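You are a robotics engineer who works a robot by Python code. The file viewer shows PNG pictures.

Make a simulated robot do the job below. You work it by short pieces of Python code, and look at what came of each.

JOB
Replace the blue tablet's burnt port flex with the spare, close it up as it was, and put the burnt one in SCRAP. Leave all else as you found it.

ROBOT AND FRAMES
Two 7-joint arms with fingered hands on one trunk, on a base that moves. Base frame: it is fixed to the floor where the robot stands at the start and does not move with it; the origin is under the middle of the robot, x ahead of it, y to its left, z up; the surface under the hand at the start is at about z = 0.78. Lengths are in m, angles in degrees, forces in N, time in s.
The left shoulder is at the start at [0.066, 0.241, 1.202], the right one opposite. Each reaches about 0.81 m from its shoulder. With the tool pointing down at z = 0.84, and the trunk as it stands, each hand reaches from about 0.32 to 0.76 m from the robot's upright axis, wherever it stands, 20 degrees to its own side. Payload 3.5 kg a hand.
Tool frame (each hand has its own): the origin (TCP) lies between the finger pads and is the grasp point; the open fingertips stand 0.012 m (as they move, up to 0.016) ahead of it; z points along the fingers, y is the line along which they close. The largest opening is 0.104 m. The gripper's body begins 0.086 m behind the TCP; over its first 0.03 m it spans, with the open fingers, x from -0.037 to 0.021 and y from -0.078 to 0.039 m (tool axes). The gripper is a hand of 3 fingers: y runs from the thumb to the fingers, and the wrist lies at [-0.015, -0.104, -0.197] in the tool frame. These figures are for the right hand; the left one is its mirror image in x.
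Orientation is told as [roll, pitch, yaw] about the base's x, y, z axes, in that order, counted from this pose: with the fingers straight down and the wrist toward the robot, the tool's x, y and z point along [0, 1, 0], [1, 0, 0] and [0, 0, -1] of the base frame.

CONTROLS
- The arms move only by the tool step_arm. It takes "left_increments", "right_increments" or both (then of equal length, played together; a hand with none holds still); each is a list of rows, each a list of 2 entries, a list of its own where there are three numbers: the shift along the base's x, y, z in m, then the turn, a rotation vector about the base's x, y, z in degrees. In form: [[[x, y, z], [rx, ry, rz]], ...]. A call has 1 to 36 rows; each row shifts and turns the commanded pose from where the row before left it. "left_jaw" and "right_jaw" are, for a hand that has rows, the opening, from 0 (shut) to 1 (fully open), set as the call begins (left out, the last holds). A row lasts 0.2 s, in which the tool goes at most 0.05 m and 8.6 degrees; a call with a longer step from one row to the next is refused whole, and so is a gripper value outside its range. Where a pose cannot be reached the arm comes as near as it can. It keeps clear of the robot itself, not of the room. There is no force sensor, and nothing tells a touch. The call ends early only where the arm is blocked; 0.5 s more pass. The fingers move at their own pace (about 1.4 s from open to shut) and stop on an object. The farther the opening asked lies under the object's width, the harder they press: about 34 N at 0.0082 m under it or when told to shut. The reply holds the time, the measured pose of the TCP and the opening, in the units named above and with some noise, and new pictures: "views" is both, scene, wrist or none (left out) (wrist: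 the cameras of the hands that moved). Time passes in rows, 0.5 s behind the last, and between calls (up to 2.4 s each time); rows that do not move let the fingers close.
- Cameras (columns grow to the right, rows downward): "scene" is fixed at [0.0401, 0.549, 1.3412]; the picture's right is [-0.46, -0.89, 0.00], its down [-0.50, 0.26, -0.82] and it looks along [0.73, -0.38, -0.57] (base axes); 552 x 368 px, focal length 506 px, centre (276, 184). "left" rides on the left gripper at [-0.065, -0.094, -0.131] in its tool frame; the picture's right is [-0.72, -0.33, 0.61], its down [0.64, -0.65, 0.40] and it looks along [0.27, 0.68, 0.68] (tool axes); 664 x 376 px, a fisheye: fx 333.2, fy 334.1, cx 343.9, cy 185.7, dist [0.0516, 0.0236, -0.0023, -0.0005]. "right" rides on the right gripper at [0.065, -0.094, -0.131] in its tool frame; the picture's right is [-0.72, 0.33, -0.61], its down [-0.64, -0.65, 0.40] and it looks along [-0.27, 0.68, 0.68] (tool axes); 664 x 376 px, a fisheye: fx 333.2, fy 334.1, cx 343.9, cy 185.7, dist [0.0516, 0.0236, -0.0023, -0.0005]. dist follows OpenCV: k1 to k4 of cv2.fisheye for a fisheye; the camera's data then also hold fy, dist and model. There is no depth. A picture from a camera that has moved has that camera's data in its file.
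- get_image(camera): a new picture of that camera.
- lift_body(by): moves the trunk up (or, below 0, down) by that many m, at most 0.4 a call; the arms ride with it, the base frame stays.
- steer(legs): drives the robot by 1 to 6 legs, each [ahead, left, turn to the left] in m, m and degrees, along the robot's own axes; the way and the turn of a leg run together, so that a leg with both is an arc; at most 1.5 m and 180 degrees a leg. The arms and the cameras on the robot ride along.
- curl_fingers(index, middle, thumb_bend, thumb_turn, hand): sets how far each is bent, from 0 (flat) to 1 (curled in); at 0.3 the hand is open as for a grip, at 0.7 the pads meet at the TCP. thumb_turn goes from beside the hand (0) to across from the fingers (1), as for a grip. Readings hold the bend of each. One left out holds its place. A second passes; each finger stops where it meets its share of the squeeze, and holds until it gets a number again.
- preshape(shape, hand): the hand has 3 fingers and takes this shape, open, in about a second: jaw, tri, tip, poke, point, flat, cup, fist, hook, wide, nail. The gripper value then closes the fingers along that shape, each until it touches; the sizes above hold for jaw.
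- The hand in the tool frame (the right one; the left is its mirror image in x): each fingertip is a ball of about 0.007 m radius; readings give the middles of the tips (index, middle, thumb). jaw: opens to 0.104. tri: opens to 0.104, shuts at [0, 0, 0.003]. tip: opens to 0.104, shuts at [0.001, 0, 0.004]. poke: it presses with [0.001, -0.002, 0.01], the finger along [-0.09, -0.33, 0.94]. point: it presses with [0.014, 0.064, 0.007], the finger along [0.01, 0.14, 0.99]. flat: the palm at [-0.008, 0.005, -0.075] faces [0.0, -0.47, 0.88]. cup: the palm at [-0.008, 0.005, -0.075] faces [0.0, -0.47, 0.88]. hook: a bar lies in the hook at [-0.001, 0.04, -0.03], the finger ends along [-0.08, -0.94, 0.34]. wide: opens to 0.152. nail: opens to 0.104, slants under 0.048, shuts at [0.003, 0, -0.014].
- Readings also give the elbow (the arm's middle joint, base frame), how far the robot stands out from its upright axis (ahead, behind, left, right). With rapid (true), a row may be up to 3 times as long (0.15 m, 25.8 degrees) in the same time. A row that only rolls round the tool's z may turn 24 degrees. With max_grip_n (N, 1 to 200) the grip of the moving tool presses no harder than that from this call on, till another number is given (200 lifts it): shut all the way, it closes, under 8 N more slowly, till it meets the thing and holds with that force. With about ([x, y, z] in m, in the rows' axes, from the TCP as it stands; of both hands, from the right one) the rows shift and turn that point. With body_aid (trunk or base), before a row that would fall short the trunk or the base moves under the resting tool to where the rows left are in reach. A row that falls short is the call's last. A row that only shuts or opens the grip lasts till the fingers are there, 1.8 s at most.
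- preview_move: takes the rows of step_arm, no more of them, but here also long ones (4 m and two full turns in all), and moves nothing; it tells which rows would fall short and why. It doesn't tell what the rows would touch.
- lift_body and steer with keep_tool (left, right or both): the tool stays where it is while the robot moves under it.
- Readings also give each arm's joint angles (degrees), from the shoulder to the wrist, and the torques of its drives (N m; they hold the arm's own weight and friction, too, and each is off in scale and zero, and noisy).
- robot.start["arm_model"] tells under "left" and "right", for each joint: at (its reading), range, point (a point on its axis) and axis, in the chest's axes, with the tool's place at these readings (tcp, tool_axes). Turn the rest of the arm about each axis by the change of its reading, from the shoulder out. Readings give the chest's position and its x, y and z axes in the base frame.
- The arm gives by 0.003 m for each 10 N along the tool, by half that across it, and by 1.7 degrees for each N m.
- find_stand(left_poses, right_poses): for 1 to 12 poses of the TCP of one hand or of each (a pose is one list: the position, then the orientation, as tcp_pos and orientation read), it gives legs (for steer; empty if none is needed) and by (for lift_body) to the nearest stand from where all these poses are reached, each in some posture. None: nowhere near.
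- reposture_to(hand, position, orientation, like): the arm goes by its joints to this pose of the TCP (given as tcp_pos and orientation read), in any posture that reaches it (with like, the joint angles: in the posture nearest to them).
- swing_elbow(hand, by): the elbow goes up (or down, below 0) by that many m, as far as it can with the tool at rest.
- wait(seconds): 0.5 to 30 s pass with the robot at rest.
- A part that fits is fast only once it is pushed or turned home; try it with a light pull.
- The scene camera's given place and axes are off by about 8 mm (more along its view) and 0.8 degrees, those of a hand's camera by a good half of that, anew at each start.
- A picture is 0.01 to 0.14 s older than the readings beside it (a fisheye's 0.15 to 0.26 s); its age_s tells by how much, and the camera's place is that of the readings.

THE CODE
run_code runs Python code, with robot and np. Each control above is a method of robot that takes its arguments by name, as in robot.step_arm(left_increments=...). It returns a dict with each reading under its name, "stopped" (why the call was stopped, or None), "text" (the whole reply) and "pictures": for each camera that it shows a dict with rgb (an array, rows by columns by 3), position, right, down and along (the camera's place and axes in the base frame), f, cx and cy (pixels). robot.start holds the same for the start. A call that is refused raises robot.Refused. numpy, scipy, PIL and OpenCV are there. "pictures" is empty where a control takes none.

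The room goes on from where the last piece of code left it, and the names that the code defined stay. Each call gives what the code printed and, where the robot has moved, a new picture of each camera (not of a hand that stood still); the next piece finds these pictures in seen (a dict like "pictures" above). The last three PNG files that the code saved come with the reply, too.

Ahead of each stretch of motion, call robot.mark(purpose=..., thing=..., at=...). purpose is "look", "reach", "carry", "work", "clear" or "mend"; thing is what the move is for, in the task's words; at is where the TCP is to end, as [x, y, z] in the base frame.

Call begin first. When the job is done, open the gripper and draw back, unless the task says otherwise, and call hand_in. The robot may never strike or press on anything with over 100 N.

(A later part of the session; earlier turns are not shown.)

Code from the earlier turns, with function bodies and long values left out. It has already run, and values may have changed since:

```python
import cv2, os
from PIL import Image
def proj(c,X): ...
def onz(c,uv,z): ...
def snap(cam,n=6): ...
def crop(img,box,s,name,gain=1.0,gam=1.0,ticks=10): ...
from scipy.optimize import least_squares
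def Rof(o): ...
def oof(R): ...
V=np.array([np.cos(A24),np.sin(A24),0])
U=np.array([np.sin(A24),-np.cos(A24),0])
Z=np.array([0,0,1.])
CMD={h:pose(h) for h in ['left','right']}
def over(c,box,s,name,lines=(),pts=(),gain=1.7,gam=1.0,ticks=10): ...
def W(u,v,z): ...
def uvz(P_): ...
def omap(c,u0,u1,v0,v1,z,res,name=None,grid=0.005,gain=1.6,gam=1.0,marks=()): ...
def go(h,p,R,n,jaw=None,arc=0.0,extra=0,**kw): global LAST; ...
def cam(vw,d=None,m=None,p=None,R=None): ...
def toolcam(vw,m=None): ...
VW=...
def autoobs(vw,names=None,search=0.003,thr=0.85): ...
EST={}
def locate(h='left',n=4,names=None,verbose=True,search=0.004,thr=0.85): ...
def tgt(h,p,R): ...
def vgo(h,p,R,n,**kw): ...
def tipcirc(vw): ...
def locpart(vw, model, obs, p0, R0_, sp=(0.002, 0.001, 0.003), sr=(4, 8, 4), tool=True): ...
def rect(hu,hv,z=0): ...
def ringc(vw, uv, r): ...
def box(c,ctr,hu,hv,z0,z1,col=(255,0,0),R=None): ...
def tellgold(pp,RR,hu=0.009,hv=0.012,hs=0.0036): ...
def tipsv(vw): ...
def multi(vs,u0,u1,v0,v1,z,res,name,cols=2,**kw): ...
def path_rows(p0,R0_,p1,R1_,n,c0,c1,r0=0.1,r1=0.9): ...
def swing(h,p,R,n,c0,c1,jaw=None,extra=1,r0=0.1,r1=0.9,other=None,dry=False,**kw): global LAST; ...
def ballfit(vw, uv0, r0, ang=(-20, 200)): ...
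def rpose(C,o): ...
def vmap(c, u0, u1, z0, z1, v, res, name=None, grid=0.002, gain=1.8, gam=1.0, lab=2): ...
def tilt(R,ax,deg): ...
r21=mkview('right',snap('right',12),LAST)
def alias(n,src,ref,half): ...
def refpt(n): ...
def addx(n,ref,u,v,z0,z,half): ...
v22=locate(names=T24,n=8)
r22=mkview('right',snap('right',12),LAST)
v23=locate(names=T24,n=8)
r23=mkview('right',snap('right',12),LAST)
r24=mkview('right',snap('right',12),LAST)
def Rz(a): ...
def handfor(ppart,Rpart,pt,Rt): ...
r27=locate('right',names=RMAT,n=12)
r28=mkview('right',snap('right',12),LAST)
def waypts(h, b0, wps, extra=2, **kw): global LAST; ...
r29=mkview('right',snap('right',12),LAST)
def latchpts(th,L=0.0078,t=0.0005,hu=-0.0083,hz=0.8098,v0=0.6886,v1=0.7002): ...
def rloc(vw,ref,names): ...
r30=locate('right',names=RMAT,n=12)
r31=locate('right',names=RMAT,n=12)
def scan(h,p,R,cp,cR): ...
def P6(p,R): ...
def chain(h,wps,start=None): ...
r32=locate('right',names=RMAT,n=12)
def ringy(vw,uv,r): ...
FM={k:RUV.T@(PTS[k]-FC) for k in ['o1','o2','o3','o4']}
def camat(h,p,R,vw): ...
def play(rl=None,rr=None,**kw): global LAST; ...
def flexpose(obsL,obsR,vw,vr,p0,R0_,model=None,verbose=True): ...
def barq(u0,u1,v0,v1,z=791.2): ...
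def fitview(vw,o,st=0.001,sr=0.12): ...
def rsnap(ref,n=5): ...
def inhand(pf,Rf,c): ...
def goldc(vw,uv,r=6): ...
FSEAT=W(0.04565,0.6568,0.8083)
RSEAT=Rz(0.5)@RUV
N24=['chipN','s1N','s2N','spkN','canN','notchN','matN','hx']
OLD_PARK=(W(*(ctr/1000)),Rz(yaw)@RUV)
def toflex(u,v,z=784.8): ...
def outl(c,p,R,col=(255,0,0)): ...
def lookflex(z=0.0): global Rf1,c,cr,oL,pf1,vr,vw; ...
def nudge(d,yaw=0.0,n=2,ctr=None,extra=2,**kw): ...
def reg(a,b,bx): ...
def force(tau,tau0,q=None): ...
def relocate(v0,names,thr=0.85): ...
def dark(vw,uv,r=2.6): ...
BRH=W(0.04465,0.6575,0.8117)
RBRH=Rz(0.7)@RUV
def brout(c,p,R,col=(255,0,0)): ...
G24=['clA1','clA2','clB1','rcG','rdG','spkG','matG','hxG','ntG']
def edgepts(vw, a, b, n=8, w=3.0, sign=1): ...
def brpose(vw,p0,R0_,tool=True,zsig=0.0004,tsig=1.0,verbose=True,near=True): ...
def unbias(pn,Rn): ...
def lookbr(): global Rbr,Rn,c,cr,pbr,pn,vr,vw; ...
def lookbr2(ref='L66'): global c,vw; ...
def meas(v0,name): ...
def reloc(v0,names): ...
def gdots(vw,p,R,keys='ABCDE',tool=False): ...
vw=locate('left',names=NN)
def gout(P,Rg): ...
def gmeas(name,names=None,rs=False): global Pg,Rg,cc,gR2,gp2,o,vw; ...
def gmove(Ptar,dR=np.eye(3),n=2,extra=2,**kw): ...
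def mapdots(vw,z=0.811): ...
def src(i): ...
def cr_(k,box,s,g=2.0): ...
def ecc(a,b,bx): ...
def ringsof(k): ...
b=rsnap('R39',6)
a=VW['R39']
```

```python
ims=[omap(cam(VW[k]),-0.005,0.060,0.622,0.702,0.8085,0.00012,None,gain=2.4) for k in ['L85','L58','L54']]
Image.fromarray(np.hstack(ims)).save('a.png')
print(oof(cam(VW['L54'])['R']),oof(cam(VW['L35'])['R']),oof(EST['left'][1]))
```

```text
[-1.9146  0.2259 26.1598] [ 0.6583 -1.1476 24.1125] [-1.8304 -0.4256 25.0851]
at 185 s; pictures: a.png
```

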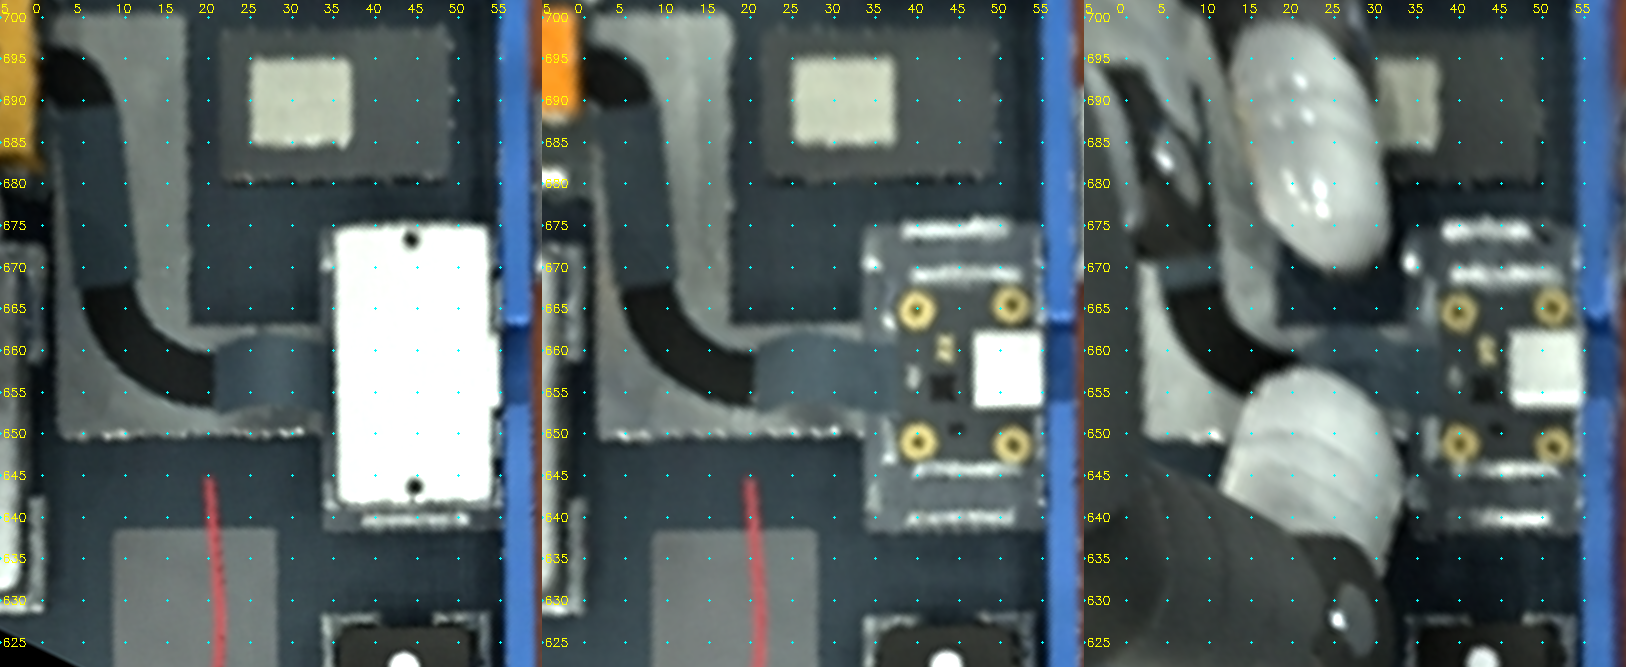

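```python
def medge(v_,a,b,z,n=8,w=1.6):
    # mean offset (mm) across the line a-b (uv mm) of the strongest edge near it, in the map at height z
    c_=cam(v_); a=np.array(a,float); b=np.array(b,float); t=(b-a)/np.linalg.norm(b-a); nn=np.array([t[1],-t[0]])
    s=np.arange(-w,w+1e-6,0.05); L=np.linspace(0,1,n*4)
    P=a+L[:,None,None]*(b-a)+s[None,:,None]*nn
    X=P.reshape(-1,2)/1000; X=X[:,:1]*U+X[:,1:]*V+z*Z
    uv=proj(c_,X).astype(np.float32).reshape(len(L),len(s),2)
    g=cv2.remap(np.asarray(v_['rgb'],np.float32).mean(2),uv[...,0],uv[...,1],cv2.INTER_CUBIC).mean(0)
    d=np.abs(np.gradient(g)); d=np.clip(d-0.4*d.max(),0,None)
    return (d*s).sum()/d.sum()
def flexrel(v_,name=''):
    z=0.8080
    e1=medge(v_,(10.5,669.5),(9.3,686),z)      # right edge of the straight run
    e2=medge(v_,(6.3,663),(11,656.6),z)        # outer edge of the elbow
    e3=medge(v_,(12,665.2),(16,660.6),z)       # inner edge of the elbow
    p1=medge(v_,(17.8,668),(17.8,688),0.8073)  # pad's right edge
    p2=medge(v_,(2.2,652),(2.2,662),0.8073)    # pad's left edge
    p3=medge(v_,(5,649.6),(12,649.6),0.8073)
    print('%-5s'%name,'straight %.2f outer %.2f inner %.2f | padR %.2f padL %.2f padN %.2f'%(e1,e2,e3,p1,p2,p3))
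for k in ['L33','L55','L56','L57','L58','L60','L64','L75','L79','L80','L81','L82','L83','L84','L85']: flexrel(VW[k],k)
```

```text
L33   straight 0.66 outer 0.95 inner -0.07 | padR -0.42 padL -1.00 padN -0.10
L55   straight 0.45 outer 0.91 inner 0.15 | padR -0.59 padL -1.01 padN -0.35
L56   straight 0.65 outer 0.73 inner 0.00 | padR -0.50 padL -0.91 padN -0.45
L57   straight 0.66 outer 0.73 inner 0.01 | padR -0.40 padL -0.89 padN -0.58
L58   straight 0.38 outer 0.96 inner 0.24 | padR -0.69 padL -1.18 padN -0.28
L60   straight 1.04 outer 0.03 inner -0.93 | padR 0.18 padL -0.22 padN -0.64
L64   straight -0.10 outer -0.51 inner -1.49 | padR -0.16 padL -0.09 padN -0.43
L75   straight -0.01 outer 0.04 inner -1.49 | padR -0.70 padL -0.00 padN -0.16
L79   straight 0.57 outer 0.83 inner 0.15 | padR -0.67 padL -0.98 padN -0.29
L80   straight 0.56 outer 0.83 inner 0.15 | padR -0.68 padL -1.01 padN -0.39
L81   straight 0.52 outer 0.88 inner 0.19 | padR -0.68 padL -1.02 padN -0.44
L82   straight 0.48 outer 0.80 inner 0.23 | padR -0.62 padL -1.04 padN -0.31
L83   straight 0.67 outer 0.81 inner 0.14 | padR -0.58 padL -0.94 padN -0.39
L84   straight 0.64 outer 0.72 inner 0.11 | padR -0.53 padL -0.79 padN -0.24
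L85   straight 0.63 outer 0.80 inner 0.17 | padR -0.64 padL -0.94 padN -0.32
at 185 s; pictures: none, as the robot has not moved
```

```python
pF=W(0.0243,0.6583,0.8022); RF=Rof([-0.5,0,24.5])
robot.mark(purpose='reach',thing='spare port flex',at=pF.tolist())
p2,R2_=tgt('left',pF+Z*0.0015,RF)
rows=path_rows(*CMD['left'],p2,R2_,9,Z*0.022,Z*0.018,0.2,0.9)+[[[0,0,0],[0,0,0]]]*2
Ps=CMD['left'][0]+np.cumsum([r[0] for r in rows],0); print([(uvz(q)*1000).round(1).tolist() for q in Ps])
play(rows)
NF=[n for n in N24 if n not in('hx','hxG','goldY')]; print(NF)
vw=locate('left',names=NF,n=8); VW['L86']=vw; print(list(vw['obs']))
over(cam(vw),(280,180,420,320),7,'a.png',gain=2.2,lines=tipcirc(vw))
```

```text
[[-11.1, 695.0, 808.5], [-9.2, 693.0, 813.2], [-4.7, 688.3, 817.6], [2.2, 681.0, 820.0], [10.1, 672.6, 819.7], [17.1, 665.3, 816.9], [21.5, 660.6, 812.7], [23.4, 658.6, 808.5], [23.8, 658.3, 805.5], [23.8, 658.3, 805.5], [23.8, 658.3, 805.5]]
t 186.9 stop None left uvz [ 23.  657.8 804.2] cmd [ 23.8 658.3 805.5] [-0.7, -0.2, 24.2] w 0.0243
   tips [[-1.3, 18.8, -14.1], [-2.1, -20.1, -15.1]] bend [0.71, 0.93, 0.5, 1.0] tau [5.3, 3.77, 4.69, 1.98, -0.42, -0.12, -0.01]
['chipN', 's1N', 's2N', 'spkN', 'canN', 'notchN', 'matN']
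left vis uvz [ 25.   657.72 803.26] [-0.68 -0.26 24.53] vis-cmd [ 1.25 -0.55 -2.26] n 5 rms 0.15
['s1N', 'spkN', 'canN', 'notchN', 'matN']
at 187 s; pictures: scene, left, a.png
```

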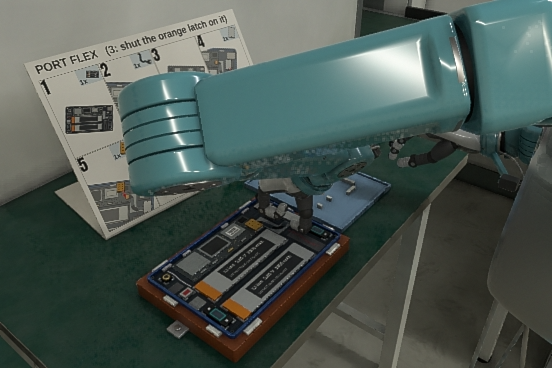

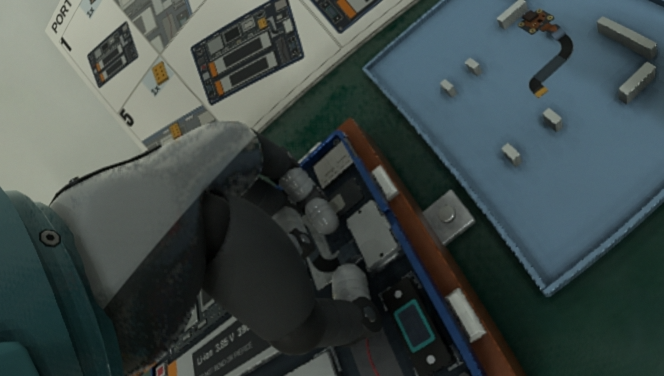

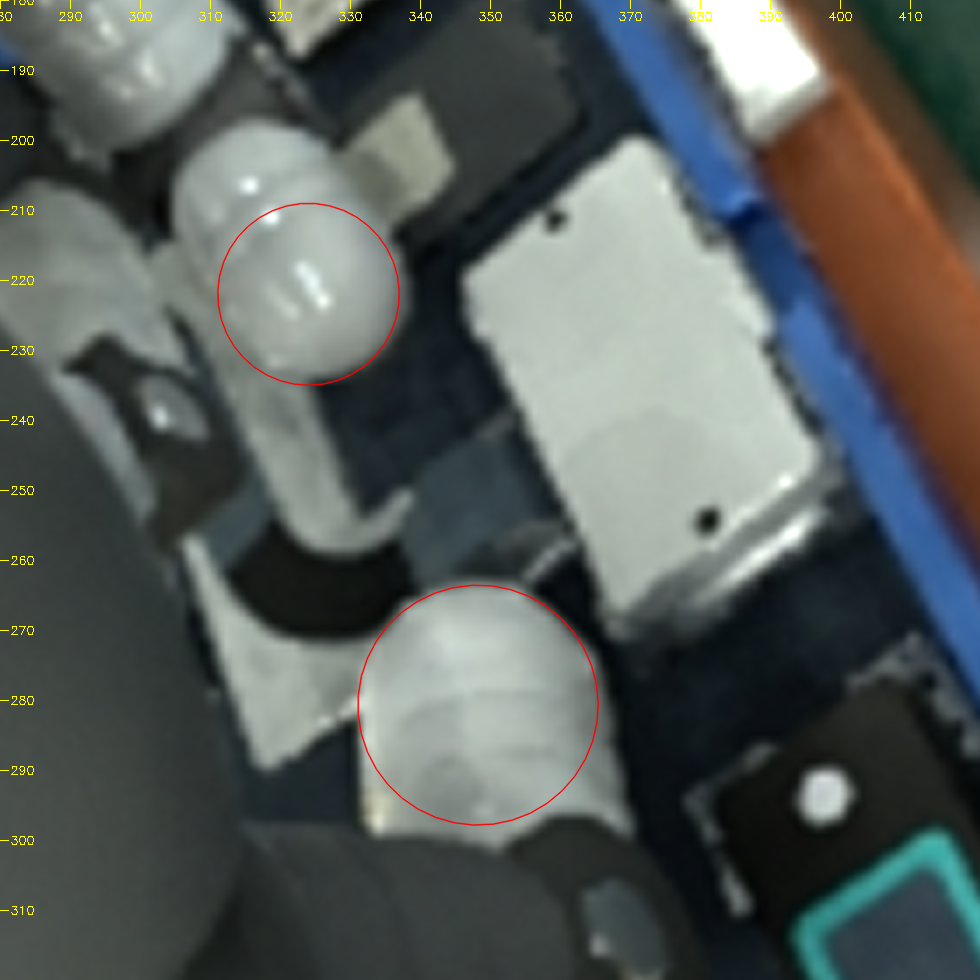

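```python
p,R=CMD['left']
go('left',p+W(-0.0003,0.0006,-0.0010),R,1,jaw=0.10,extra=1)
vw=locate('left',names=NF,n=8); VW['L87']=vw
go('left',*CMD['left'],1,jaw=0.0,max_grip_n=2,extra=1)
vw=locate('left',names=NF,n=8); VW['L88']=vw
def cmpflex(a,b):
    for nm,bx in dict(elbow=(310,250,324,272),pad=(310,276,324,293),chip=(336,192,348,208),dot=(390,286,405,301),brk=(352,203,368,219),brk2=(374,247,389,261),rim=(380,204,394,216)).items():
        print(nm,ecc(VW[a],VW[b],bx),end='; ')
    print()
cmpflex('L86','L87'); cmpflex('L87','L88')
Image.fromarray(np.hstack([crop(VW[k]['rgb'],(295,225,375,300),9,None,gain=2.4) for k in ['L87','L88']])).save('a.png')
```

```text
t 187.8 stop None left uvz [ 24.2 657.6 803.3] cmd [ 23.5 658.9 804.5] [-0.7, -0.2, 24.2] w 0.0125
   tips [[-3.4, 13.4, -14.3], [-1.9, -14.0, -14.8]] bend [0.74, 0.93, 0.5, 1.0] tau [5.41, 2.75, 4.9, 2.01, -0.46, -0.21, -0.02]
left vis uvz [ 24.95 657.56 802.23] [-0.7  -0.23 24.49] vis-cmd [ 1.49 -1.31 -2.29] n 5 rms 0.16
t 188.9 stop None left uvz [ 24.2 657.5 803.6] cmd [ 23.5 658.9 804.5] [-0.7, -0.2, 24.2] w 0.004
   tips [[-3.8, 8.1, -13.1], [-2.0, -12.2, -16.5]] bend [0.75, 0.95, 0.5, 1.0] tau [4.72, 2.32, 4.3, 2.18, -0.02, 0.13, 0.0]
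left vis uvz [ 24.98 658.11 802.7 ] [-0.69 -0.23 24.52] vis-cmd [ 1.52 -0.76 -1.82] n 5 rms 0.16
elbow [-1.16 -0.81]; pad [-1.35 -0.99]; chip [-1.16 -0.84]; dot [-0.93 -0.76]; brk [-1.17 -0.76]; brk2 [-1.2  -0.97]; rim [-0.92 -0.85]; 
elbow [0.53 1.09]; pad [0.95 1.44]; chip [0.76 1.03]; dot [0.72 1.36]; brk [1.03 0.87]; brk2 [1.04 1.22]; rim [0.56 0.98];
at 189 s; pictures: scene, left, a.png
```

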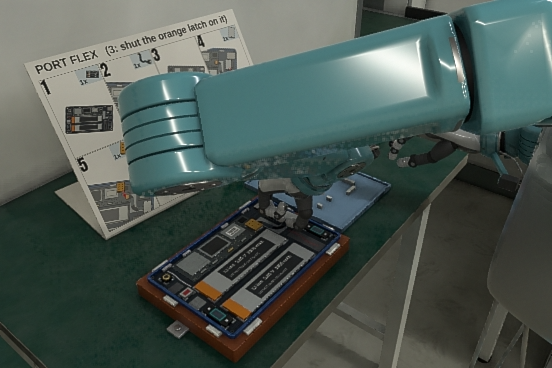

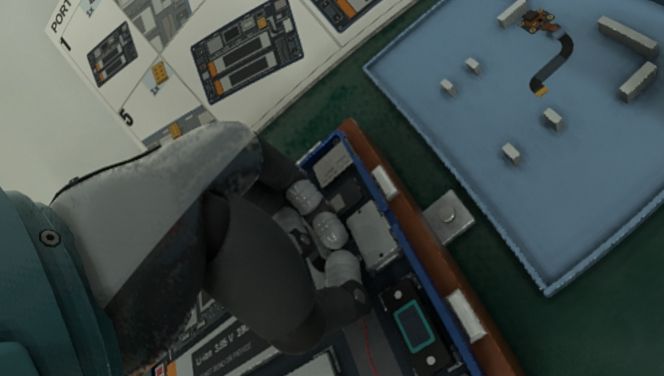

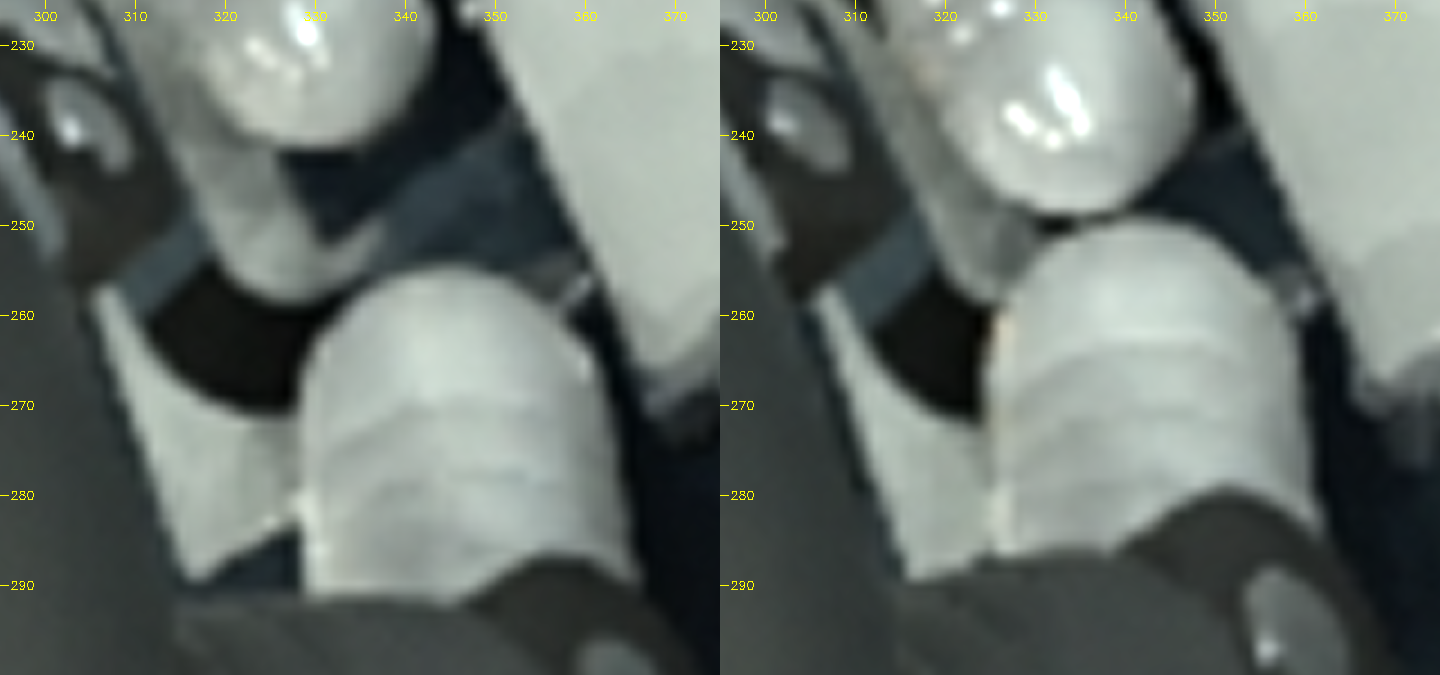

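```python
robot.mark(purpose='work',thing='spare port flex',at=W(0.0255,0.658,0.803).tolist())
p,R=CMD['left']
go('left',p+W(0.0009,0.0,0.0008),R,2,extra=2)
vw=locate('left',names=NF,n=12); VW['L89']=vw
def flexrel2(k):
    v_=VW[k]; z=0.8080
    r=[medge(v_,(4.6,666.5),(6.6,661.5),z,w=1.5),medge(v_,(7.5,659.5),(10.5,656.3),z,w=1.5),medge(v_,(11.3,666.3),(13,663.3),z,w=1.5),medge(v_,(10.8,668.5),(10.4,672),z,w=1.5)]
    q=[medge(v_,(1.6,651.5),(1.6,657),0.8073,w=1.3),medge(v_,(35.5,662),(35.5,670),0.8117),medge(v_,(35.5,645),(35.5,650),0.8117),medge(v_,(38,673.4),(52,673.4),0.8117),medge(v_,(37.7,685),(37.7,692),0.8085)]
    print(k,'flex',np.round(r,2),'ref',np.round(q,2),'w',v_['rd']['left_gripper_width'])
for k in ['L54','L86','L87','L88','L89']: flexrel2(k)
cmpflex('L88','L89')
Image.fromarray(np.hstack([omap(cam(VW[k]),-0.002,0.040,0.642,0.684,0.808,0.00008,None,gain=2.4) for k in ['L87','L88','L89']])).save('a.png')
```

```text
t 189.8 stop None left uvz [ 24.3 657.4 803.8] cmd [ 24.4 658.9 805.3] [-0.7, -0.1, 24.2] w 0.0034
   tips [[-3.0, 8.4, -12.8], [-1.3, -11.2, -15.7]] bend [0.75, 0.95, 0.5, 1.0] tau [4.76, 2.81, 4.44, 2.34, -0.28, -0.11, 0.04]
left vis uvz [ 25.03 658.14 802.73] [-0.7  -0.14 24.46] vis-cmd [ 0.67 -0.73 -2.59] n 5 rms 0.14
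L54 flex [ 0.67  0.06 -0.26  0.59] ref [-0.17 -0.67  1.33  0.5  -0.31] w 0.0154
L86 flex [ 0.56  0.08 -0.35  0.68] ref [-0.44 -0.17  0.53  0.26 -0.09] w 0.0243
L87 flex [ 0.53  0.03 -0.42  0.64] ref [-0.43 -0.02  0.59  0.2  -0.1 ] w 0.0125
L88 flex [ 0.65  0.22 -0.29  0.64] ref [-0.44 -0.04  0.53  0.25 -0.15] w 0.004
L89 flex [ 0.58  0.14 -0.24  0.68] ref [-0.35 -0.11  0.53  0.26 -0.14] w 0.0034
elbow [0.01 0.03]; pad [-0.15 -0.28]; chip [-0.07  0.23]; dot [0.12 0.04]; brk [-0.07  0.12]; brk2 [ 0.09 -0.02]; rim [-0.06  0.07];
at 190 s; pictures: scene, a.png
```

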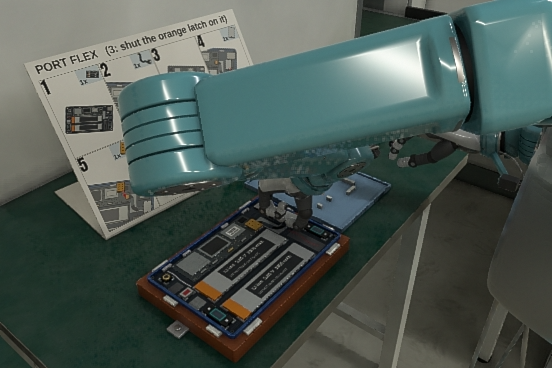

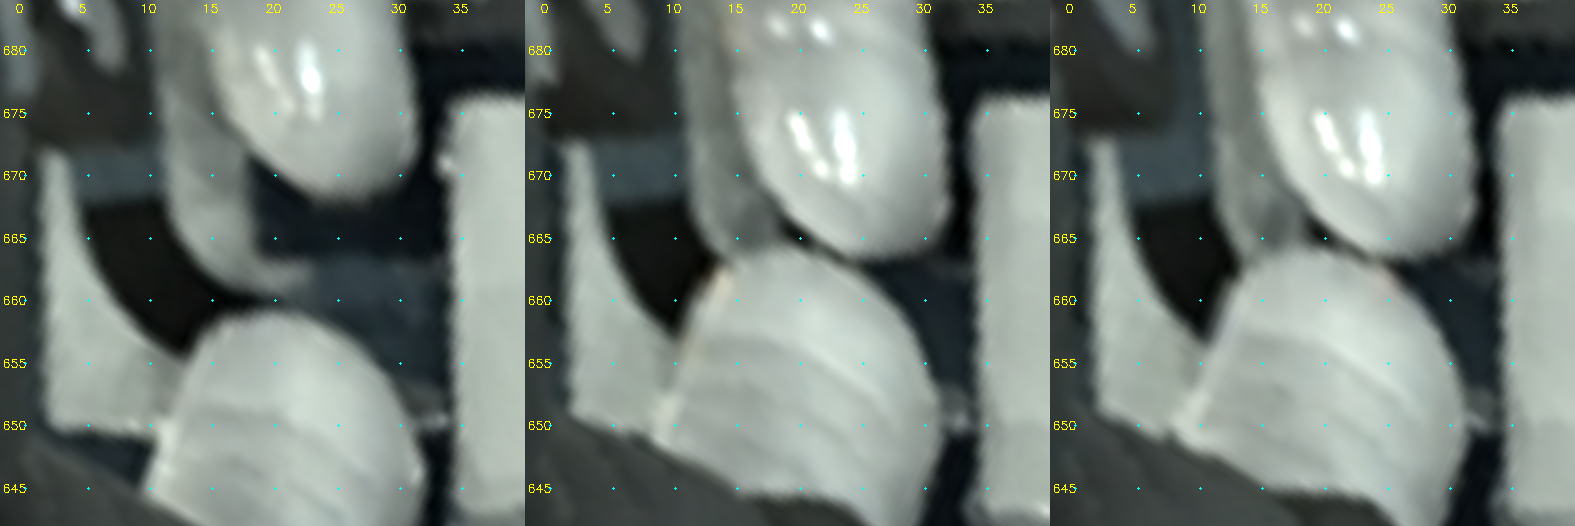

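```python
p,R=CMD['left']
go('left',p+W(0.0009,0.0,0.0002),R,2,extra=2)
vw=locate('left',names=NF,n=12); VW['L90']=vw
for k in ['L87','L88','L89','L90']: flexrel2(k)
cmpflex('L89','L90')
for nm,bx in dict(index=(322,225,350,250),thumb=(326,248,362,285)).items(): print(nm,ecc(VW['L88'],VW['L89'],bx),ecc(VW['L89'],VW['L90'],bx))
Image.fromarray(np.hstack([omap(cam(VW[k]),-0.002,0.040,0.642,0.684,0.808,0.00008,None,gain=2.4) for k in ['L88','L89','L90']])).save('a.png')
```

```text
t 190.7 stop None left uvz [ 24.8 659.1 803.1] cmd [ 25.3 658.9 805.5] [-0.7, -0.1, 24.2] w 0.0032
   tips [[-3.0, 8.4, -12.8], [-1.3, -11.2, -15.7]] bend [0.75, 0.95, 0.5, 1.0] tau [5.3, 2.42, 4.84, 2.9, -0.2, 0.25, 0.02]
left vis uvz [ 25.27 658.   803.41] [-0.71 -0.2  24.49] vis-cmd [ 0.01 -0.87 -2.11] n 5 rms 0.22
L87 flex [ 0.53  0.03 -0.42  0.64] ref [-0.43 -0.02  0.59  0.2  -0.1 ] w 0.0125
L88 flex [ 0.65  0.22 -0.29  0.64] ref [-0.44 -0.04  0.53  0.25 -0.15] w 0.004
L89 flex [ 0.58  0.14 -0.24  0.68] ref [-0.35 -0.11  0.53  0.26 -0.14] w 0.0034
L90 flex [ 0.54  0.09 -0.41  0.68] ref [-0.35 -0.08  0.48  0.18 -0.11] w 0.0032
elbow [ 0.08 -0.1 ]; pad [ 0.32 -0.44]; chip [0.45 0.44]; dot [0.07 0.26]; brk [0.34 0.52]; brk2 [0.13 0.4 ]; rim [0.32 0.45]; 
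index [-0.03  0.04] [ 0.03 -0.13]
thumb [ 0.04 -0.15] [-0.   -0.29]
at 191 s; pictures: scene, a.png
```

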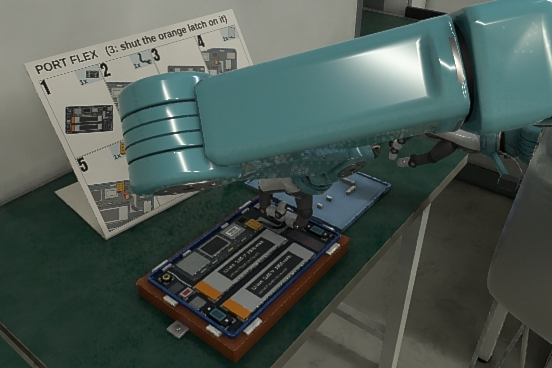

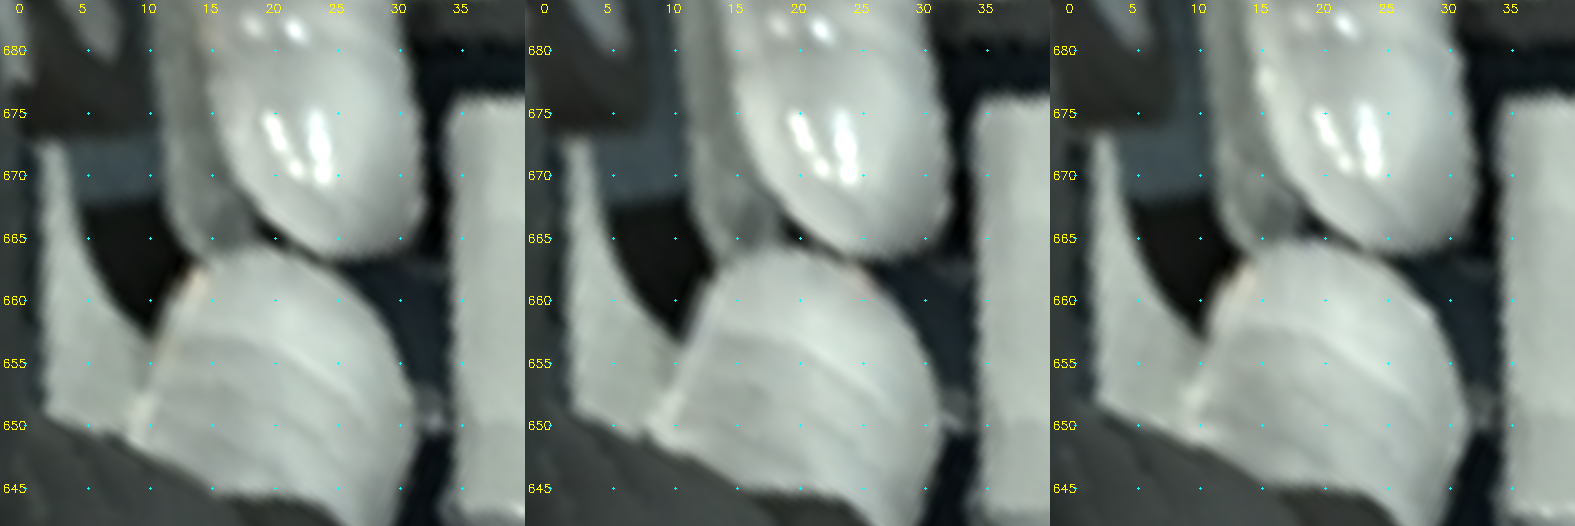

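```python
p,R=CMD['left']
go('left',p+W(-0.0030,0.0,-0.0002),R,3,extra=2)
vw=locate('left',names=NF,n=12); VW['L91']=vw
for k in ['L87','L88','L89','L90','L91']: flexrel2(k)
cmpflex('L90','L91')
for nm,bx in dict(index=(322,225,350,250),thumb=(326,248,362,285)).items(): print(nm,ecc(VW['L90'],VW['L91'],bx))
Image.fromarray(np.hstack([omap(cam(VW[k]),-0.002,0.040,0.642,0.684,0.808,0.00008,None,gain=2.4) for k in ['L88','L90','L91']])).save('a.png')
```

```text
t 191.8 stop None left uvz [ 22.8 658.9 802.9] cmd [ 22.3 658.9 805.3] [-0.7, -0.2, 24.2] w 0.0031
   tips [[-4.3, 8.0, -12.3], [-1.3, -11.2, -15.7]] bend [0.75, 0.95, 0.5, 1.0] tau [4.95, 3.79, 4.37, 1.88, -0.19, -0.38, -0.01]
left vis uvz [ 23.49 658.4  802.97] [-0.69 -0.25 24.38] vis-cmd [ 1.23 -0.48 -2.35] n 5 rms 0.08
L87 flex [ 0.53  0.03 -0.42  0.64] ref [-0.43 -0.02  0.59  0.2  -0.1 ] w 0.0125
L88 flex [ 0.65  0.22 -0.29  0.64] ref [-0.44 -0.04  0.53  0.25 -0.15] w 0.004
L89 flex [ 0.58  0.14 -0.24  0.68] ref [-0.35 -0.11  0.53  0.26 -0.14] w 0.0034
L90 flex [ 0.54  0.09 -0.41  0.68] ref [-0.35 -0.08  0.48  0.18 -0.11] w 0.0032
L91 flex [ 0.58  0.06 -0.36  0.73] ref [-0.4   0.28  0.57  0.23 -0.14] w 0.0031
elbow [ 1.47 -1.58]; pad [ 2.31 -0.33]; chip [ 1.92 -1.76]; dot [ 3.26 -1.83]; brk [ 1.9  -1.59]; brk2 [ 2.75 -1.86]; rim [ 2.63 -1.6 ]; 
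index [0.14 0.42]
thumb [0.22 0.3 ]
at 192 s; pictures: scene, a.png
```

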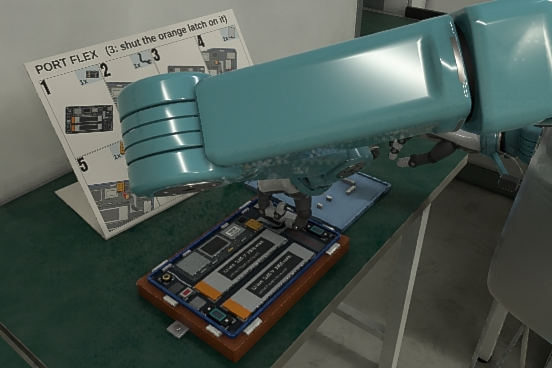

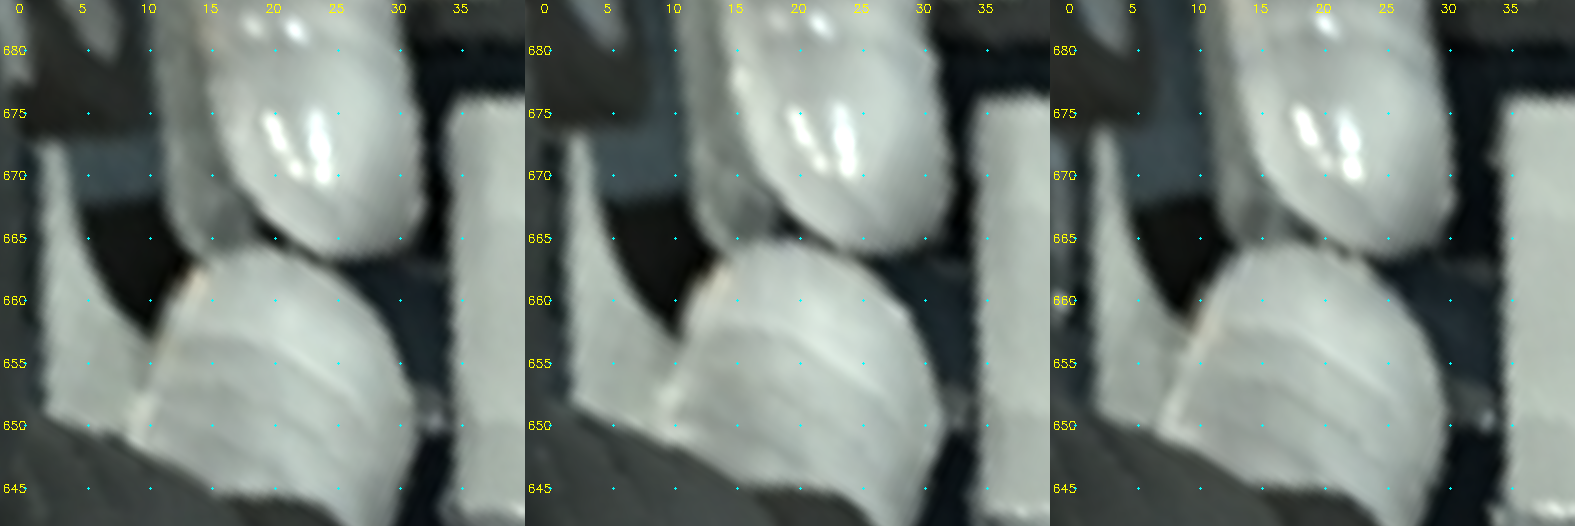

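```python
Image.fromarray(np.hstack([crop(x['rgb'],(295,185,395,310),6,None,gain=1.8) for x in (v22,VW['L75'])])).save('a.png')
def hole(v_,s,z=0.8117):
    c_=cam(v_); q=proj(c_,BRH+RBRH@[0,s*0.0145,0])[0]; q=dark(v_,q); q=dark(v_,q); return q,(uvz(onz(c_,q,z))*1000)[:2].round(2)
for nm,v_ in [('L16',VW['L16']),('L17',VW['L17']),('v21',VW['L21']),('v22',v22),('v23',v23)]+[(k,VW[k]) for k in ['L64','L66','L70','L71','L74','L75','L79','L80','L81','L82','L83','L85','L86','L87','L88','L89','L91']]:
    print(nm,hole(v_,1)[1],hole(v_,-1)[1])
```

```text
L16 [ 44.65 671.67] [ 44.57 642.98]
L17 [ 44.38 671.79] [ 44.57 642.99]
v21 [ 44.05 671.95] [ 44.55 643.02]
v22 [ 44.59 672.01] [ 45.17 643.42]
v23 [ 44.56 672.2 ] [ 43.77 645.73]
L64 [ 44.78 671.78] [ 44.9  642.77]
L66 [ 44.69 671.8 ] [ 43.62 645.75]
L70 [ 44.85 671.74] [ 41.36 634.78]
L71 [ 44.79 671.88] [ 46.08 647.72]
L74 [ 44.79 671.98] [ 43.82 644.79]
L75 [ 44.64 671.7 ] [ 45.16 643.72]
L79 [ 44.55 671.48] [ 44.9  642.66]
L80 [ 44.68 671.48] [ 44.96 642.68]
L81 [ 44.63 671.45] [ 44.96 642.72]
L82 [ 44.52 671.42] [ 44.94 642.65]
L83 [ 44.64 671.46] [ 44.95 642.59]
L85 [ 44.56 671.47] [ 45.   642.64]
L86 [ 44.69 671.37] [ 45.07 642.52]
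L87 [ 44.67 671.56] [ 45.02 642.61]
L88 [ 44.75 671.33] [ 45.03 642.57]
L89 [ 44.83 671.38] [ 45.07 642.6 ]
L91 [ 44.74 671.62] [ 45.13 642.62]
at 192 s; pictures: a.png
```

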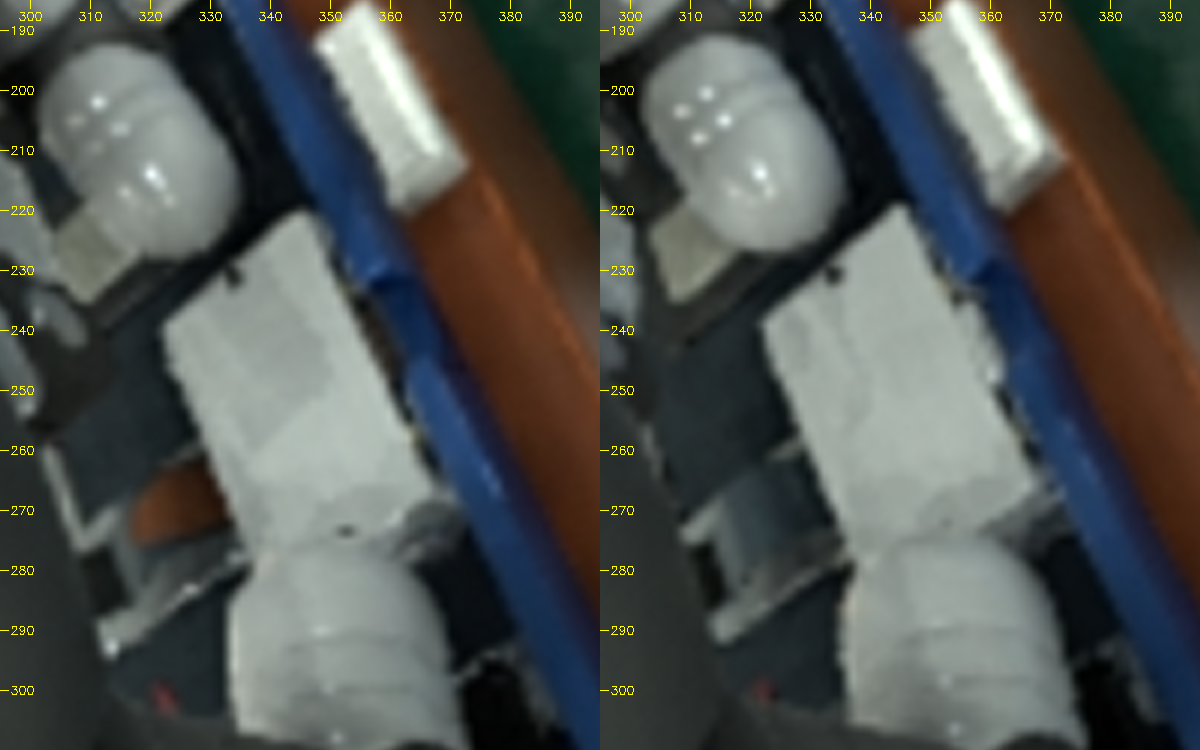

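```python
pBk=W(0.0428,0.6578,0.8036)
robot.mark(purpose='reach',thing='port bracket',at=pBk.tolist())
p,R=CMD['left']
p2=pBk-W(0.0009,-0.0006,-0.0018)
rows=[[[0,0,0.0008],[0,0,0]]]+path_rows(p+Z*0.0008,R,p2,R,7,Z*0.015,Z*0.015)+[[[0,0,0],[0,0,0]]]*2
Ps=p+np.cumsum([r[0] for r in rows],0); print([(uvz(q)*1000).round(1).tolist() for q in Ps])
play(rows,left_jaw=0.335)
NB=[n for n in G24 if n not in('hx','hxG','goldY')]; print(NB)
vw=locate('left',names=NB,n=10); VW['L92']=vw; print(list(vw['obs'])); print(hole(vw,1))
over(cam(vw),(290,180,420,320),7,'a.png',gain=2.0,lines=tipcirc(vw))
```

```text
[[22.3, 658.9, 806.1], [22.6, 658.9, 809.5], [24.7, 658.8, 813.8], [29.2, 658.7, 816.7], [34.9, 658.6, 816.5], [39.4, 658.5, 813.3], [41.5, 658.4, 808.8], [41.9, 658.4, 805.4], [41.9, 658.4, 805.4], [41.9, 658.4, 805.4]]
t 195.0 stop None left uvz [ 43.2 657.  803.6] cmd [ 41.9 658.4 805.4] [-0.7, -0.1, 24.2] w 0.0346
   tips [[-1.8, 24.1, -14.0], [-1.2, -25.1, -14.3]] bend [0.68, 0.93, 0.48, 1.0] tau [5.53, 3.33, 4.96, 2.14, -0.35, -0.12, 0.01]
['clA1', 'clA2', 'clB1', 'rcG', 'rdG', 'spkG', 'matG', 'ntG']
left vis uvz [ 42.97 657.08 803.18] [-0.81 -0.12 24.3 ] vis-cmd [ 1.07 -1.32 -2.22] n 6 rms 0.20
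['clA1', 'clA2', 'clB1', 'rcG', 'rdG', 'matG']
(array([333.771, 230.866]), array([ 44.57, 671.4 ]))
at 195 s; pictures: scene, left, a.png
```

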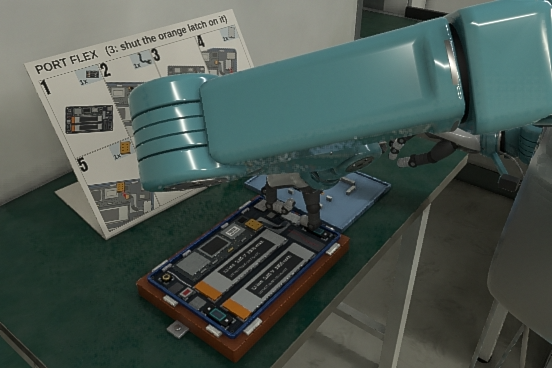

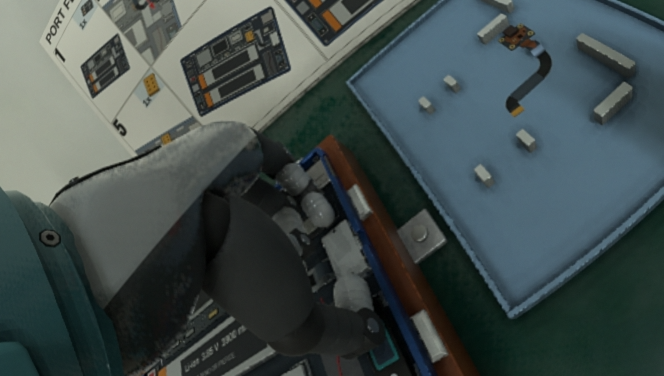

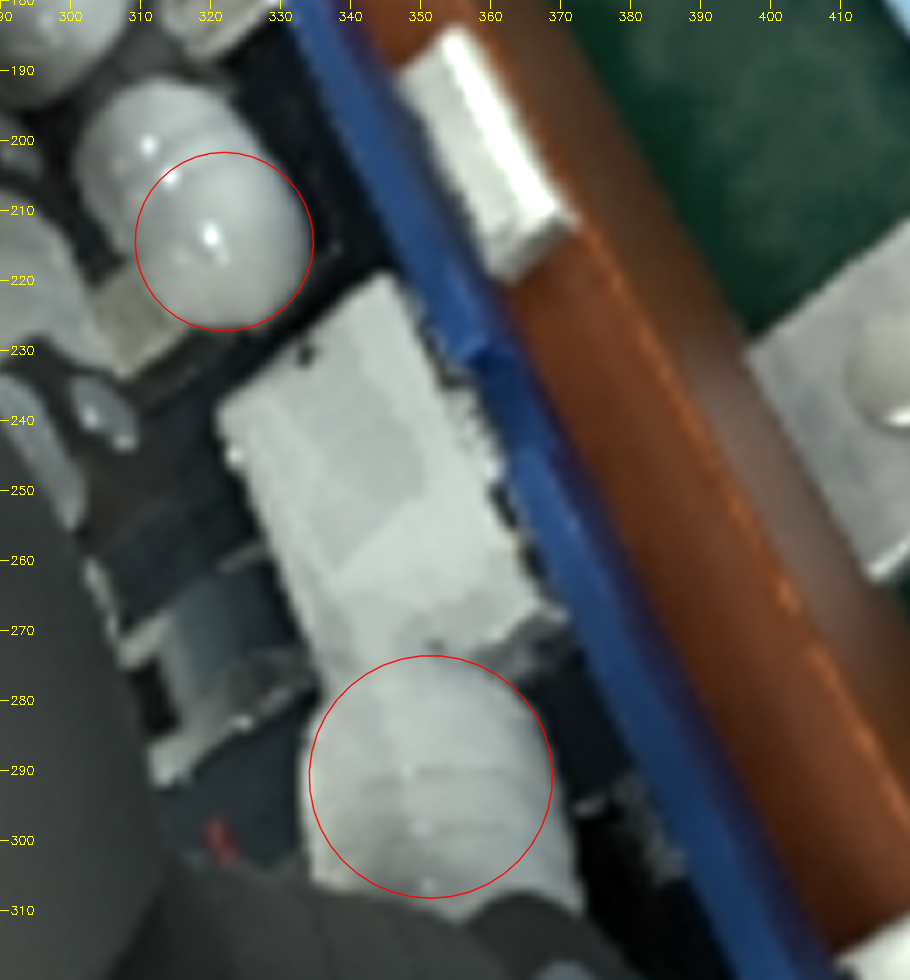

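```python
go('left',*CMD['left'],1,jaw=0.0,max_grip_n=2,extra=1)
vw=locate('left',names=NB,n=10); VW['L93']=vw; print(hole(vw,1))
robot.mark(purpose='work',thing='port bracket',at=W(0.0415,0.6575,0.8035).tolist())
p,R=CMD['left']
go('left',p+W(-0.0020,0.0002,0.0003),R,3,extra=2)
vw=locate('left',names=NB,n=10); VW['L94']=vw; print(hole(vw,1))
def brel(k):
    v_=VW[k]
    r=[medge(v_,(35.5,661),(35.5,666),0.8117),medge(v_,(53.7,668),(53.7,672),0.8117,w=1.0),medge(v_,(54,643),(54,646),0.8117,w=1.0),medge(v_,(49,673.4),(52,673.4),0.8117),medge(v_,(37.5,673.4),(39.5,673.4),0.8117)]
    q=[medge(v_,(59,664),(59,670),0.8104,w=1.3),medge(v_,(59,638),(59,650),0.8104,w=1.3),medge(v_,(22,649.7),(30,649.7),0.8073,w=1.3)]
    print(k,'brk',np.round(r,2),'ref',np.round(q,2),'hole',hole(v_,1)[1],'w',v_['rd']['left_gripper_width'])
for k in ['L75','L92','L93','L94']: brel(k)
Image.fromarray(np.hstack([omap(cam(VW[k]),0.026,0.064,0.634,0.684,0.8117,0.00008,None,gain=1.8) for k in ['L92','L93','L94']])).save('a.png')
```

```text
t 196.1 stop None left uvz [ 43.1 657.5 803.8] cmd [ 41.9 658.4 805.4] [-0.7, -0.2, 24.2] w 0.0279
   tips [[-1.8, 20.4, -14.0], [-2.2, -21.9, -16.2]] bend [0.71, 0.95, 0.5, 1.0] tau [5.6, 3.23, 4.49, 2.46, -0.18, -0.21, 0.0]
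left vis uvz [ 42.61 657.49 802.56] [-0.8  -0.2  24.27] vis-cmd [ 0.71 -0.91 -2.84] n 6 rms 0.18
(array([333.6414, 230.0429]), array([ 44.63, 671.8 ]))
t 197.2 stop None left uvz [ 41.2 657.4 803.8] cmd [ 39.9 658.6 805.7] [-0.6, -0.2, 24.2] w 0.0274
   tips [[-2.3, 19.5, -13.2], [-3.3, -21.4, -14.4]] bend [0.71, 0.95, 0.5, 1.0] tau [5.16, 4.31, 4.38, 1.5, -0.27, -0.82, -0.03]
left vis uvz [ 41.4  657.54 803.35] [-0.72 -0.19 24.26] vis-cmd [ 1.5  -1.06 -2.35] n 6 rms 0.11
(array([335.736 , 229.6382]), array([ 44.31, 671.8 ]))
L75 brk [ 0.03 -0.   -0.01  0.1   0.07] ref [ 0.01 -0.53 -0.56] hole [ 44.64 671.7 ] w 0.0356
L92 brk [ 0.05  0.06 -0.12  0.05  0.38] ref [ 0.01 -0.45 -0.41] hole [ 44.57 671.4 ] w 0.0346
L93 brk [-0.01  0.05 -0.18 -0.01  0.19] ref [-0.06 -0.5  -0.41] hole [ 44.63 671.8 ] w 0.0279
L94 brk [-0.01 -0.13 -0.07 -0.07 -0.22] ref [-0.16 -0.38 -0.34] hole [ 44.31 671.8 ] w 0.0274
at 197 s; pictures: scene, left, a.png
```

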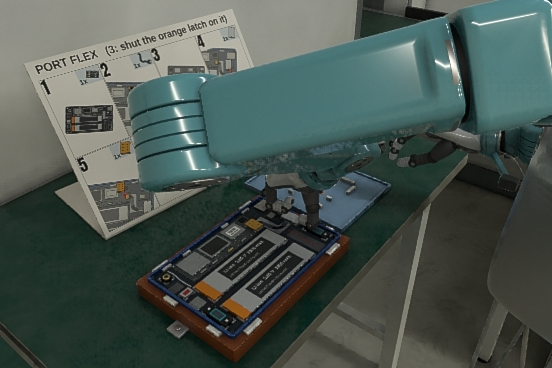

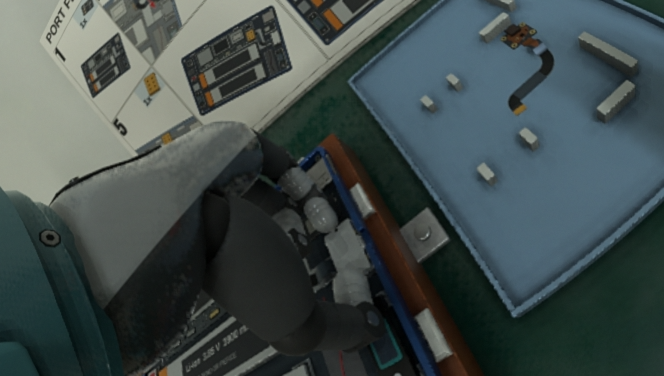

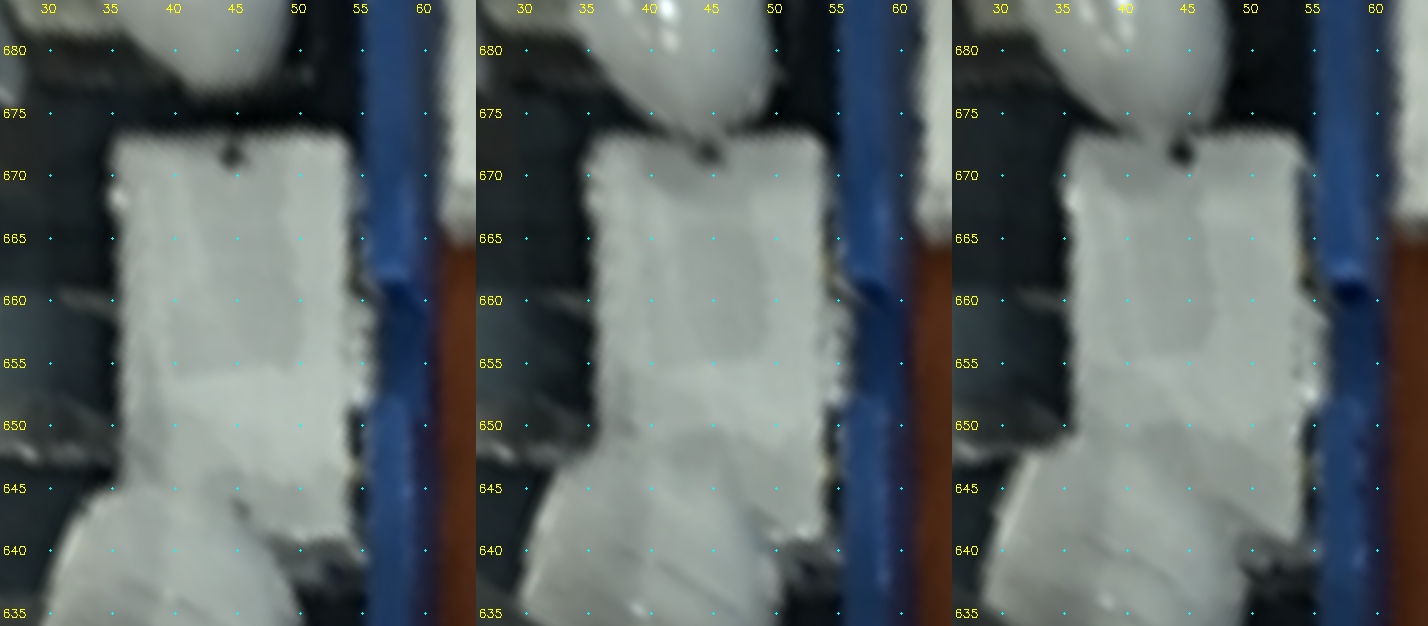

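```python
print(type(OLD_PARK), [np.round(x,4) for x in OLD_PARK])
OP,OR_=OLD_PARK
c_=cam(VW['L94'])
over(c_,(460,0,600,130),6,'a.png',pts=[(proj(c_,OP+OR_@FM[k])[0],(255,0,0)) for k in FM],gain=1.8)
vr=rsnap('R39',6); cr=cam(vr)
TR=np.array([0.83,-0.035,0.783])
im=over(cr,(0,0,664,376),2,'b.png',pts=[(proj(cr,TR)[0],(0,255,0))],gain=1.3,ticks=50)
sc=snap('scene',8); 
Image.fromarray(np.hstack([crop(sc['rgb'],(300,105,410,175),6,None,gain=1.6),crop(robot.start['pictures']['scene']['rgb'],(300,105,410,175),6,None,gain=1.6)])).save('c.png')
print(robot.start['right_tcp_pos'],robot.start['right_orientation'],robot.start['left_tcp_pos'],robot.start['left_orientation'])
```

```text
<class 'tuple'> [array([0.7423, 0.1048, 0.7853]), array([[ 0.9501, -0.312 ,  0.    ],
       [ 0.312 ,  0.9501,  0.    ],
       [ 0.    ,  0.    ,  1.    ]])]
[0.5447, 0.0191, 1.0294] [0.0, 0.0, -0.1] [0.3382, 0.3833, 0.9348] [-0.1, 0.0, 0.0]
at 197 s; pictures: a.png, b.png, c.png
```

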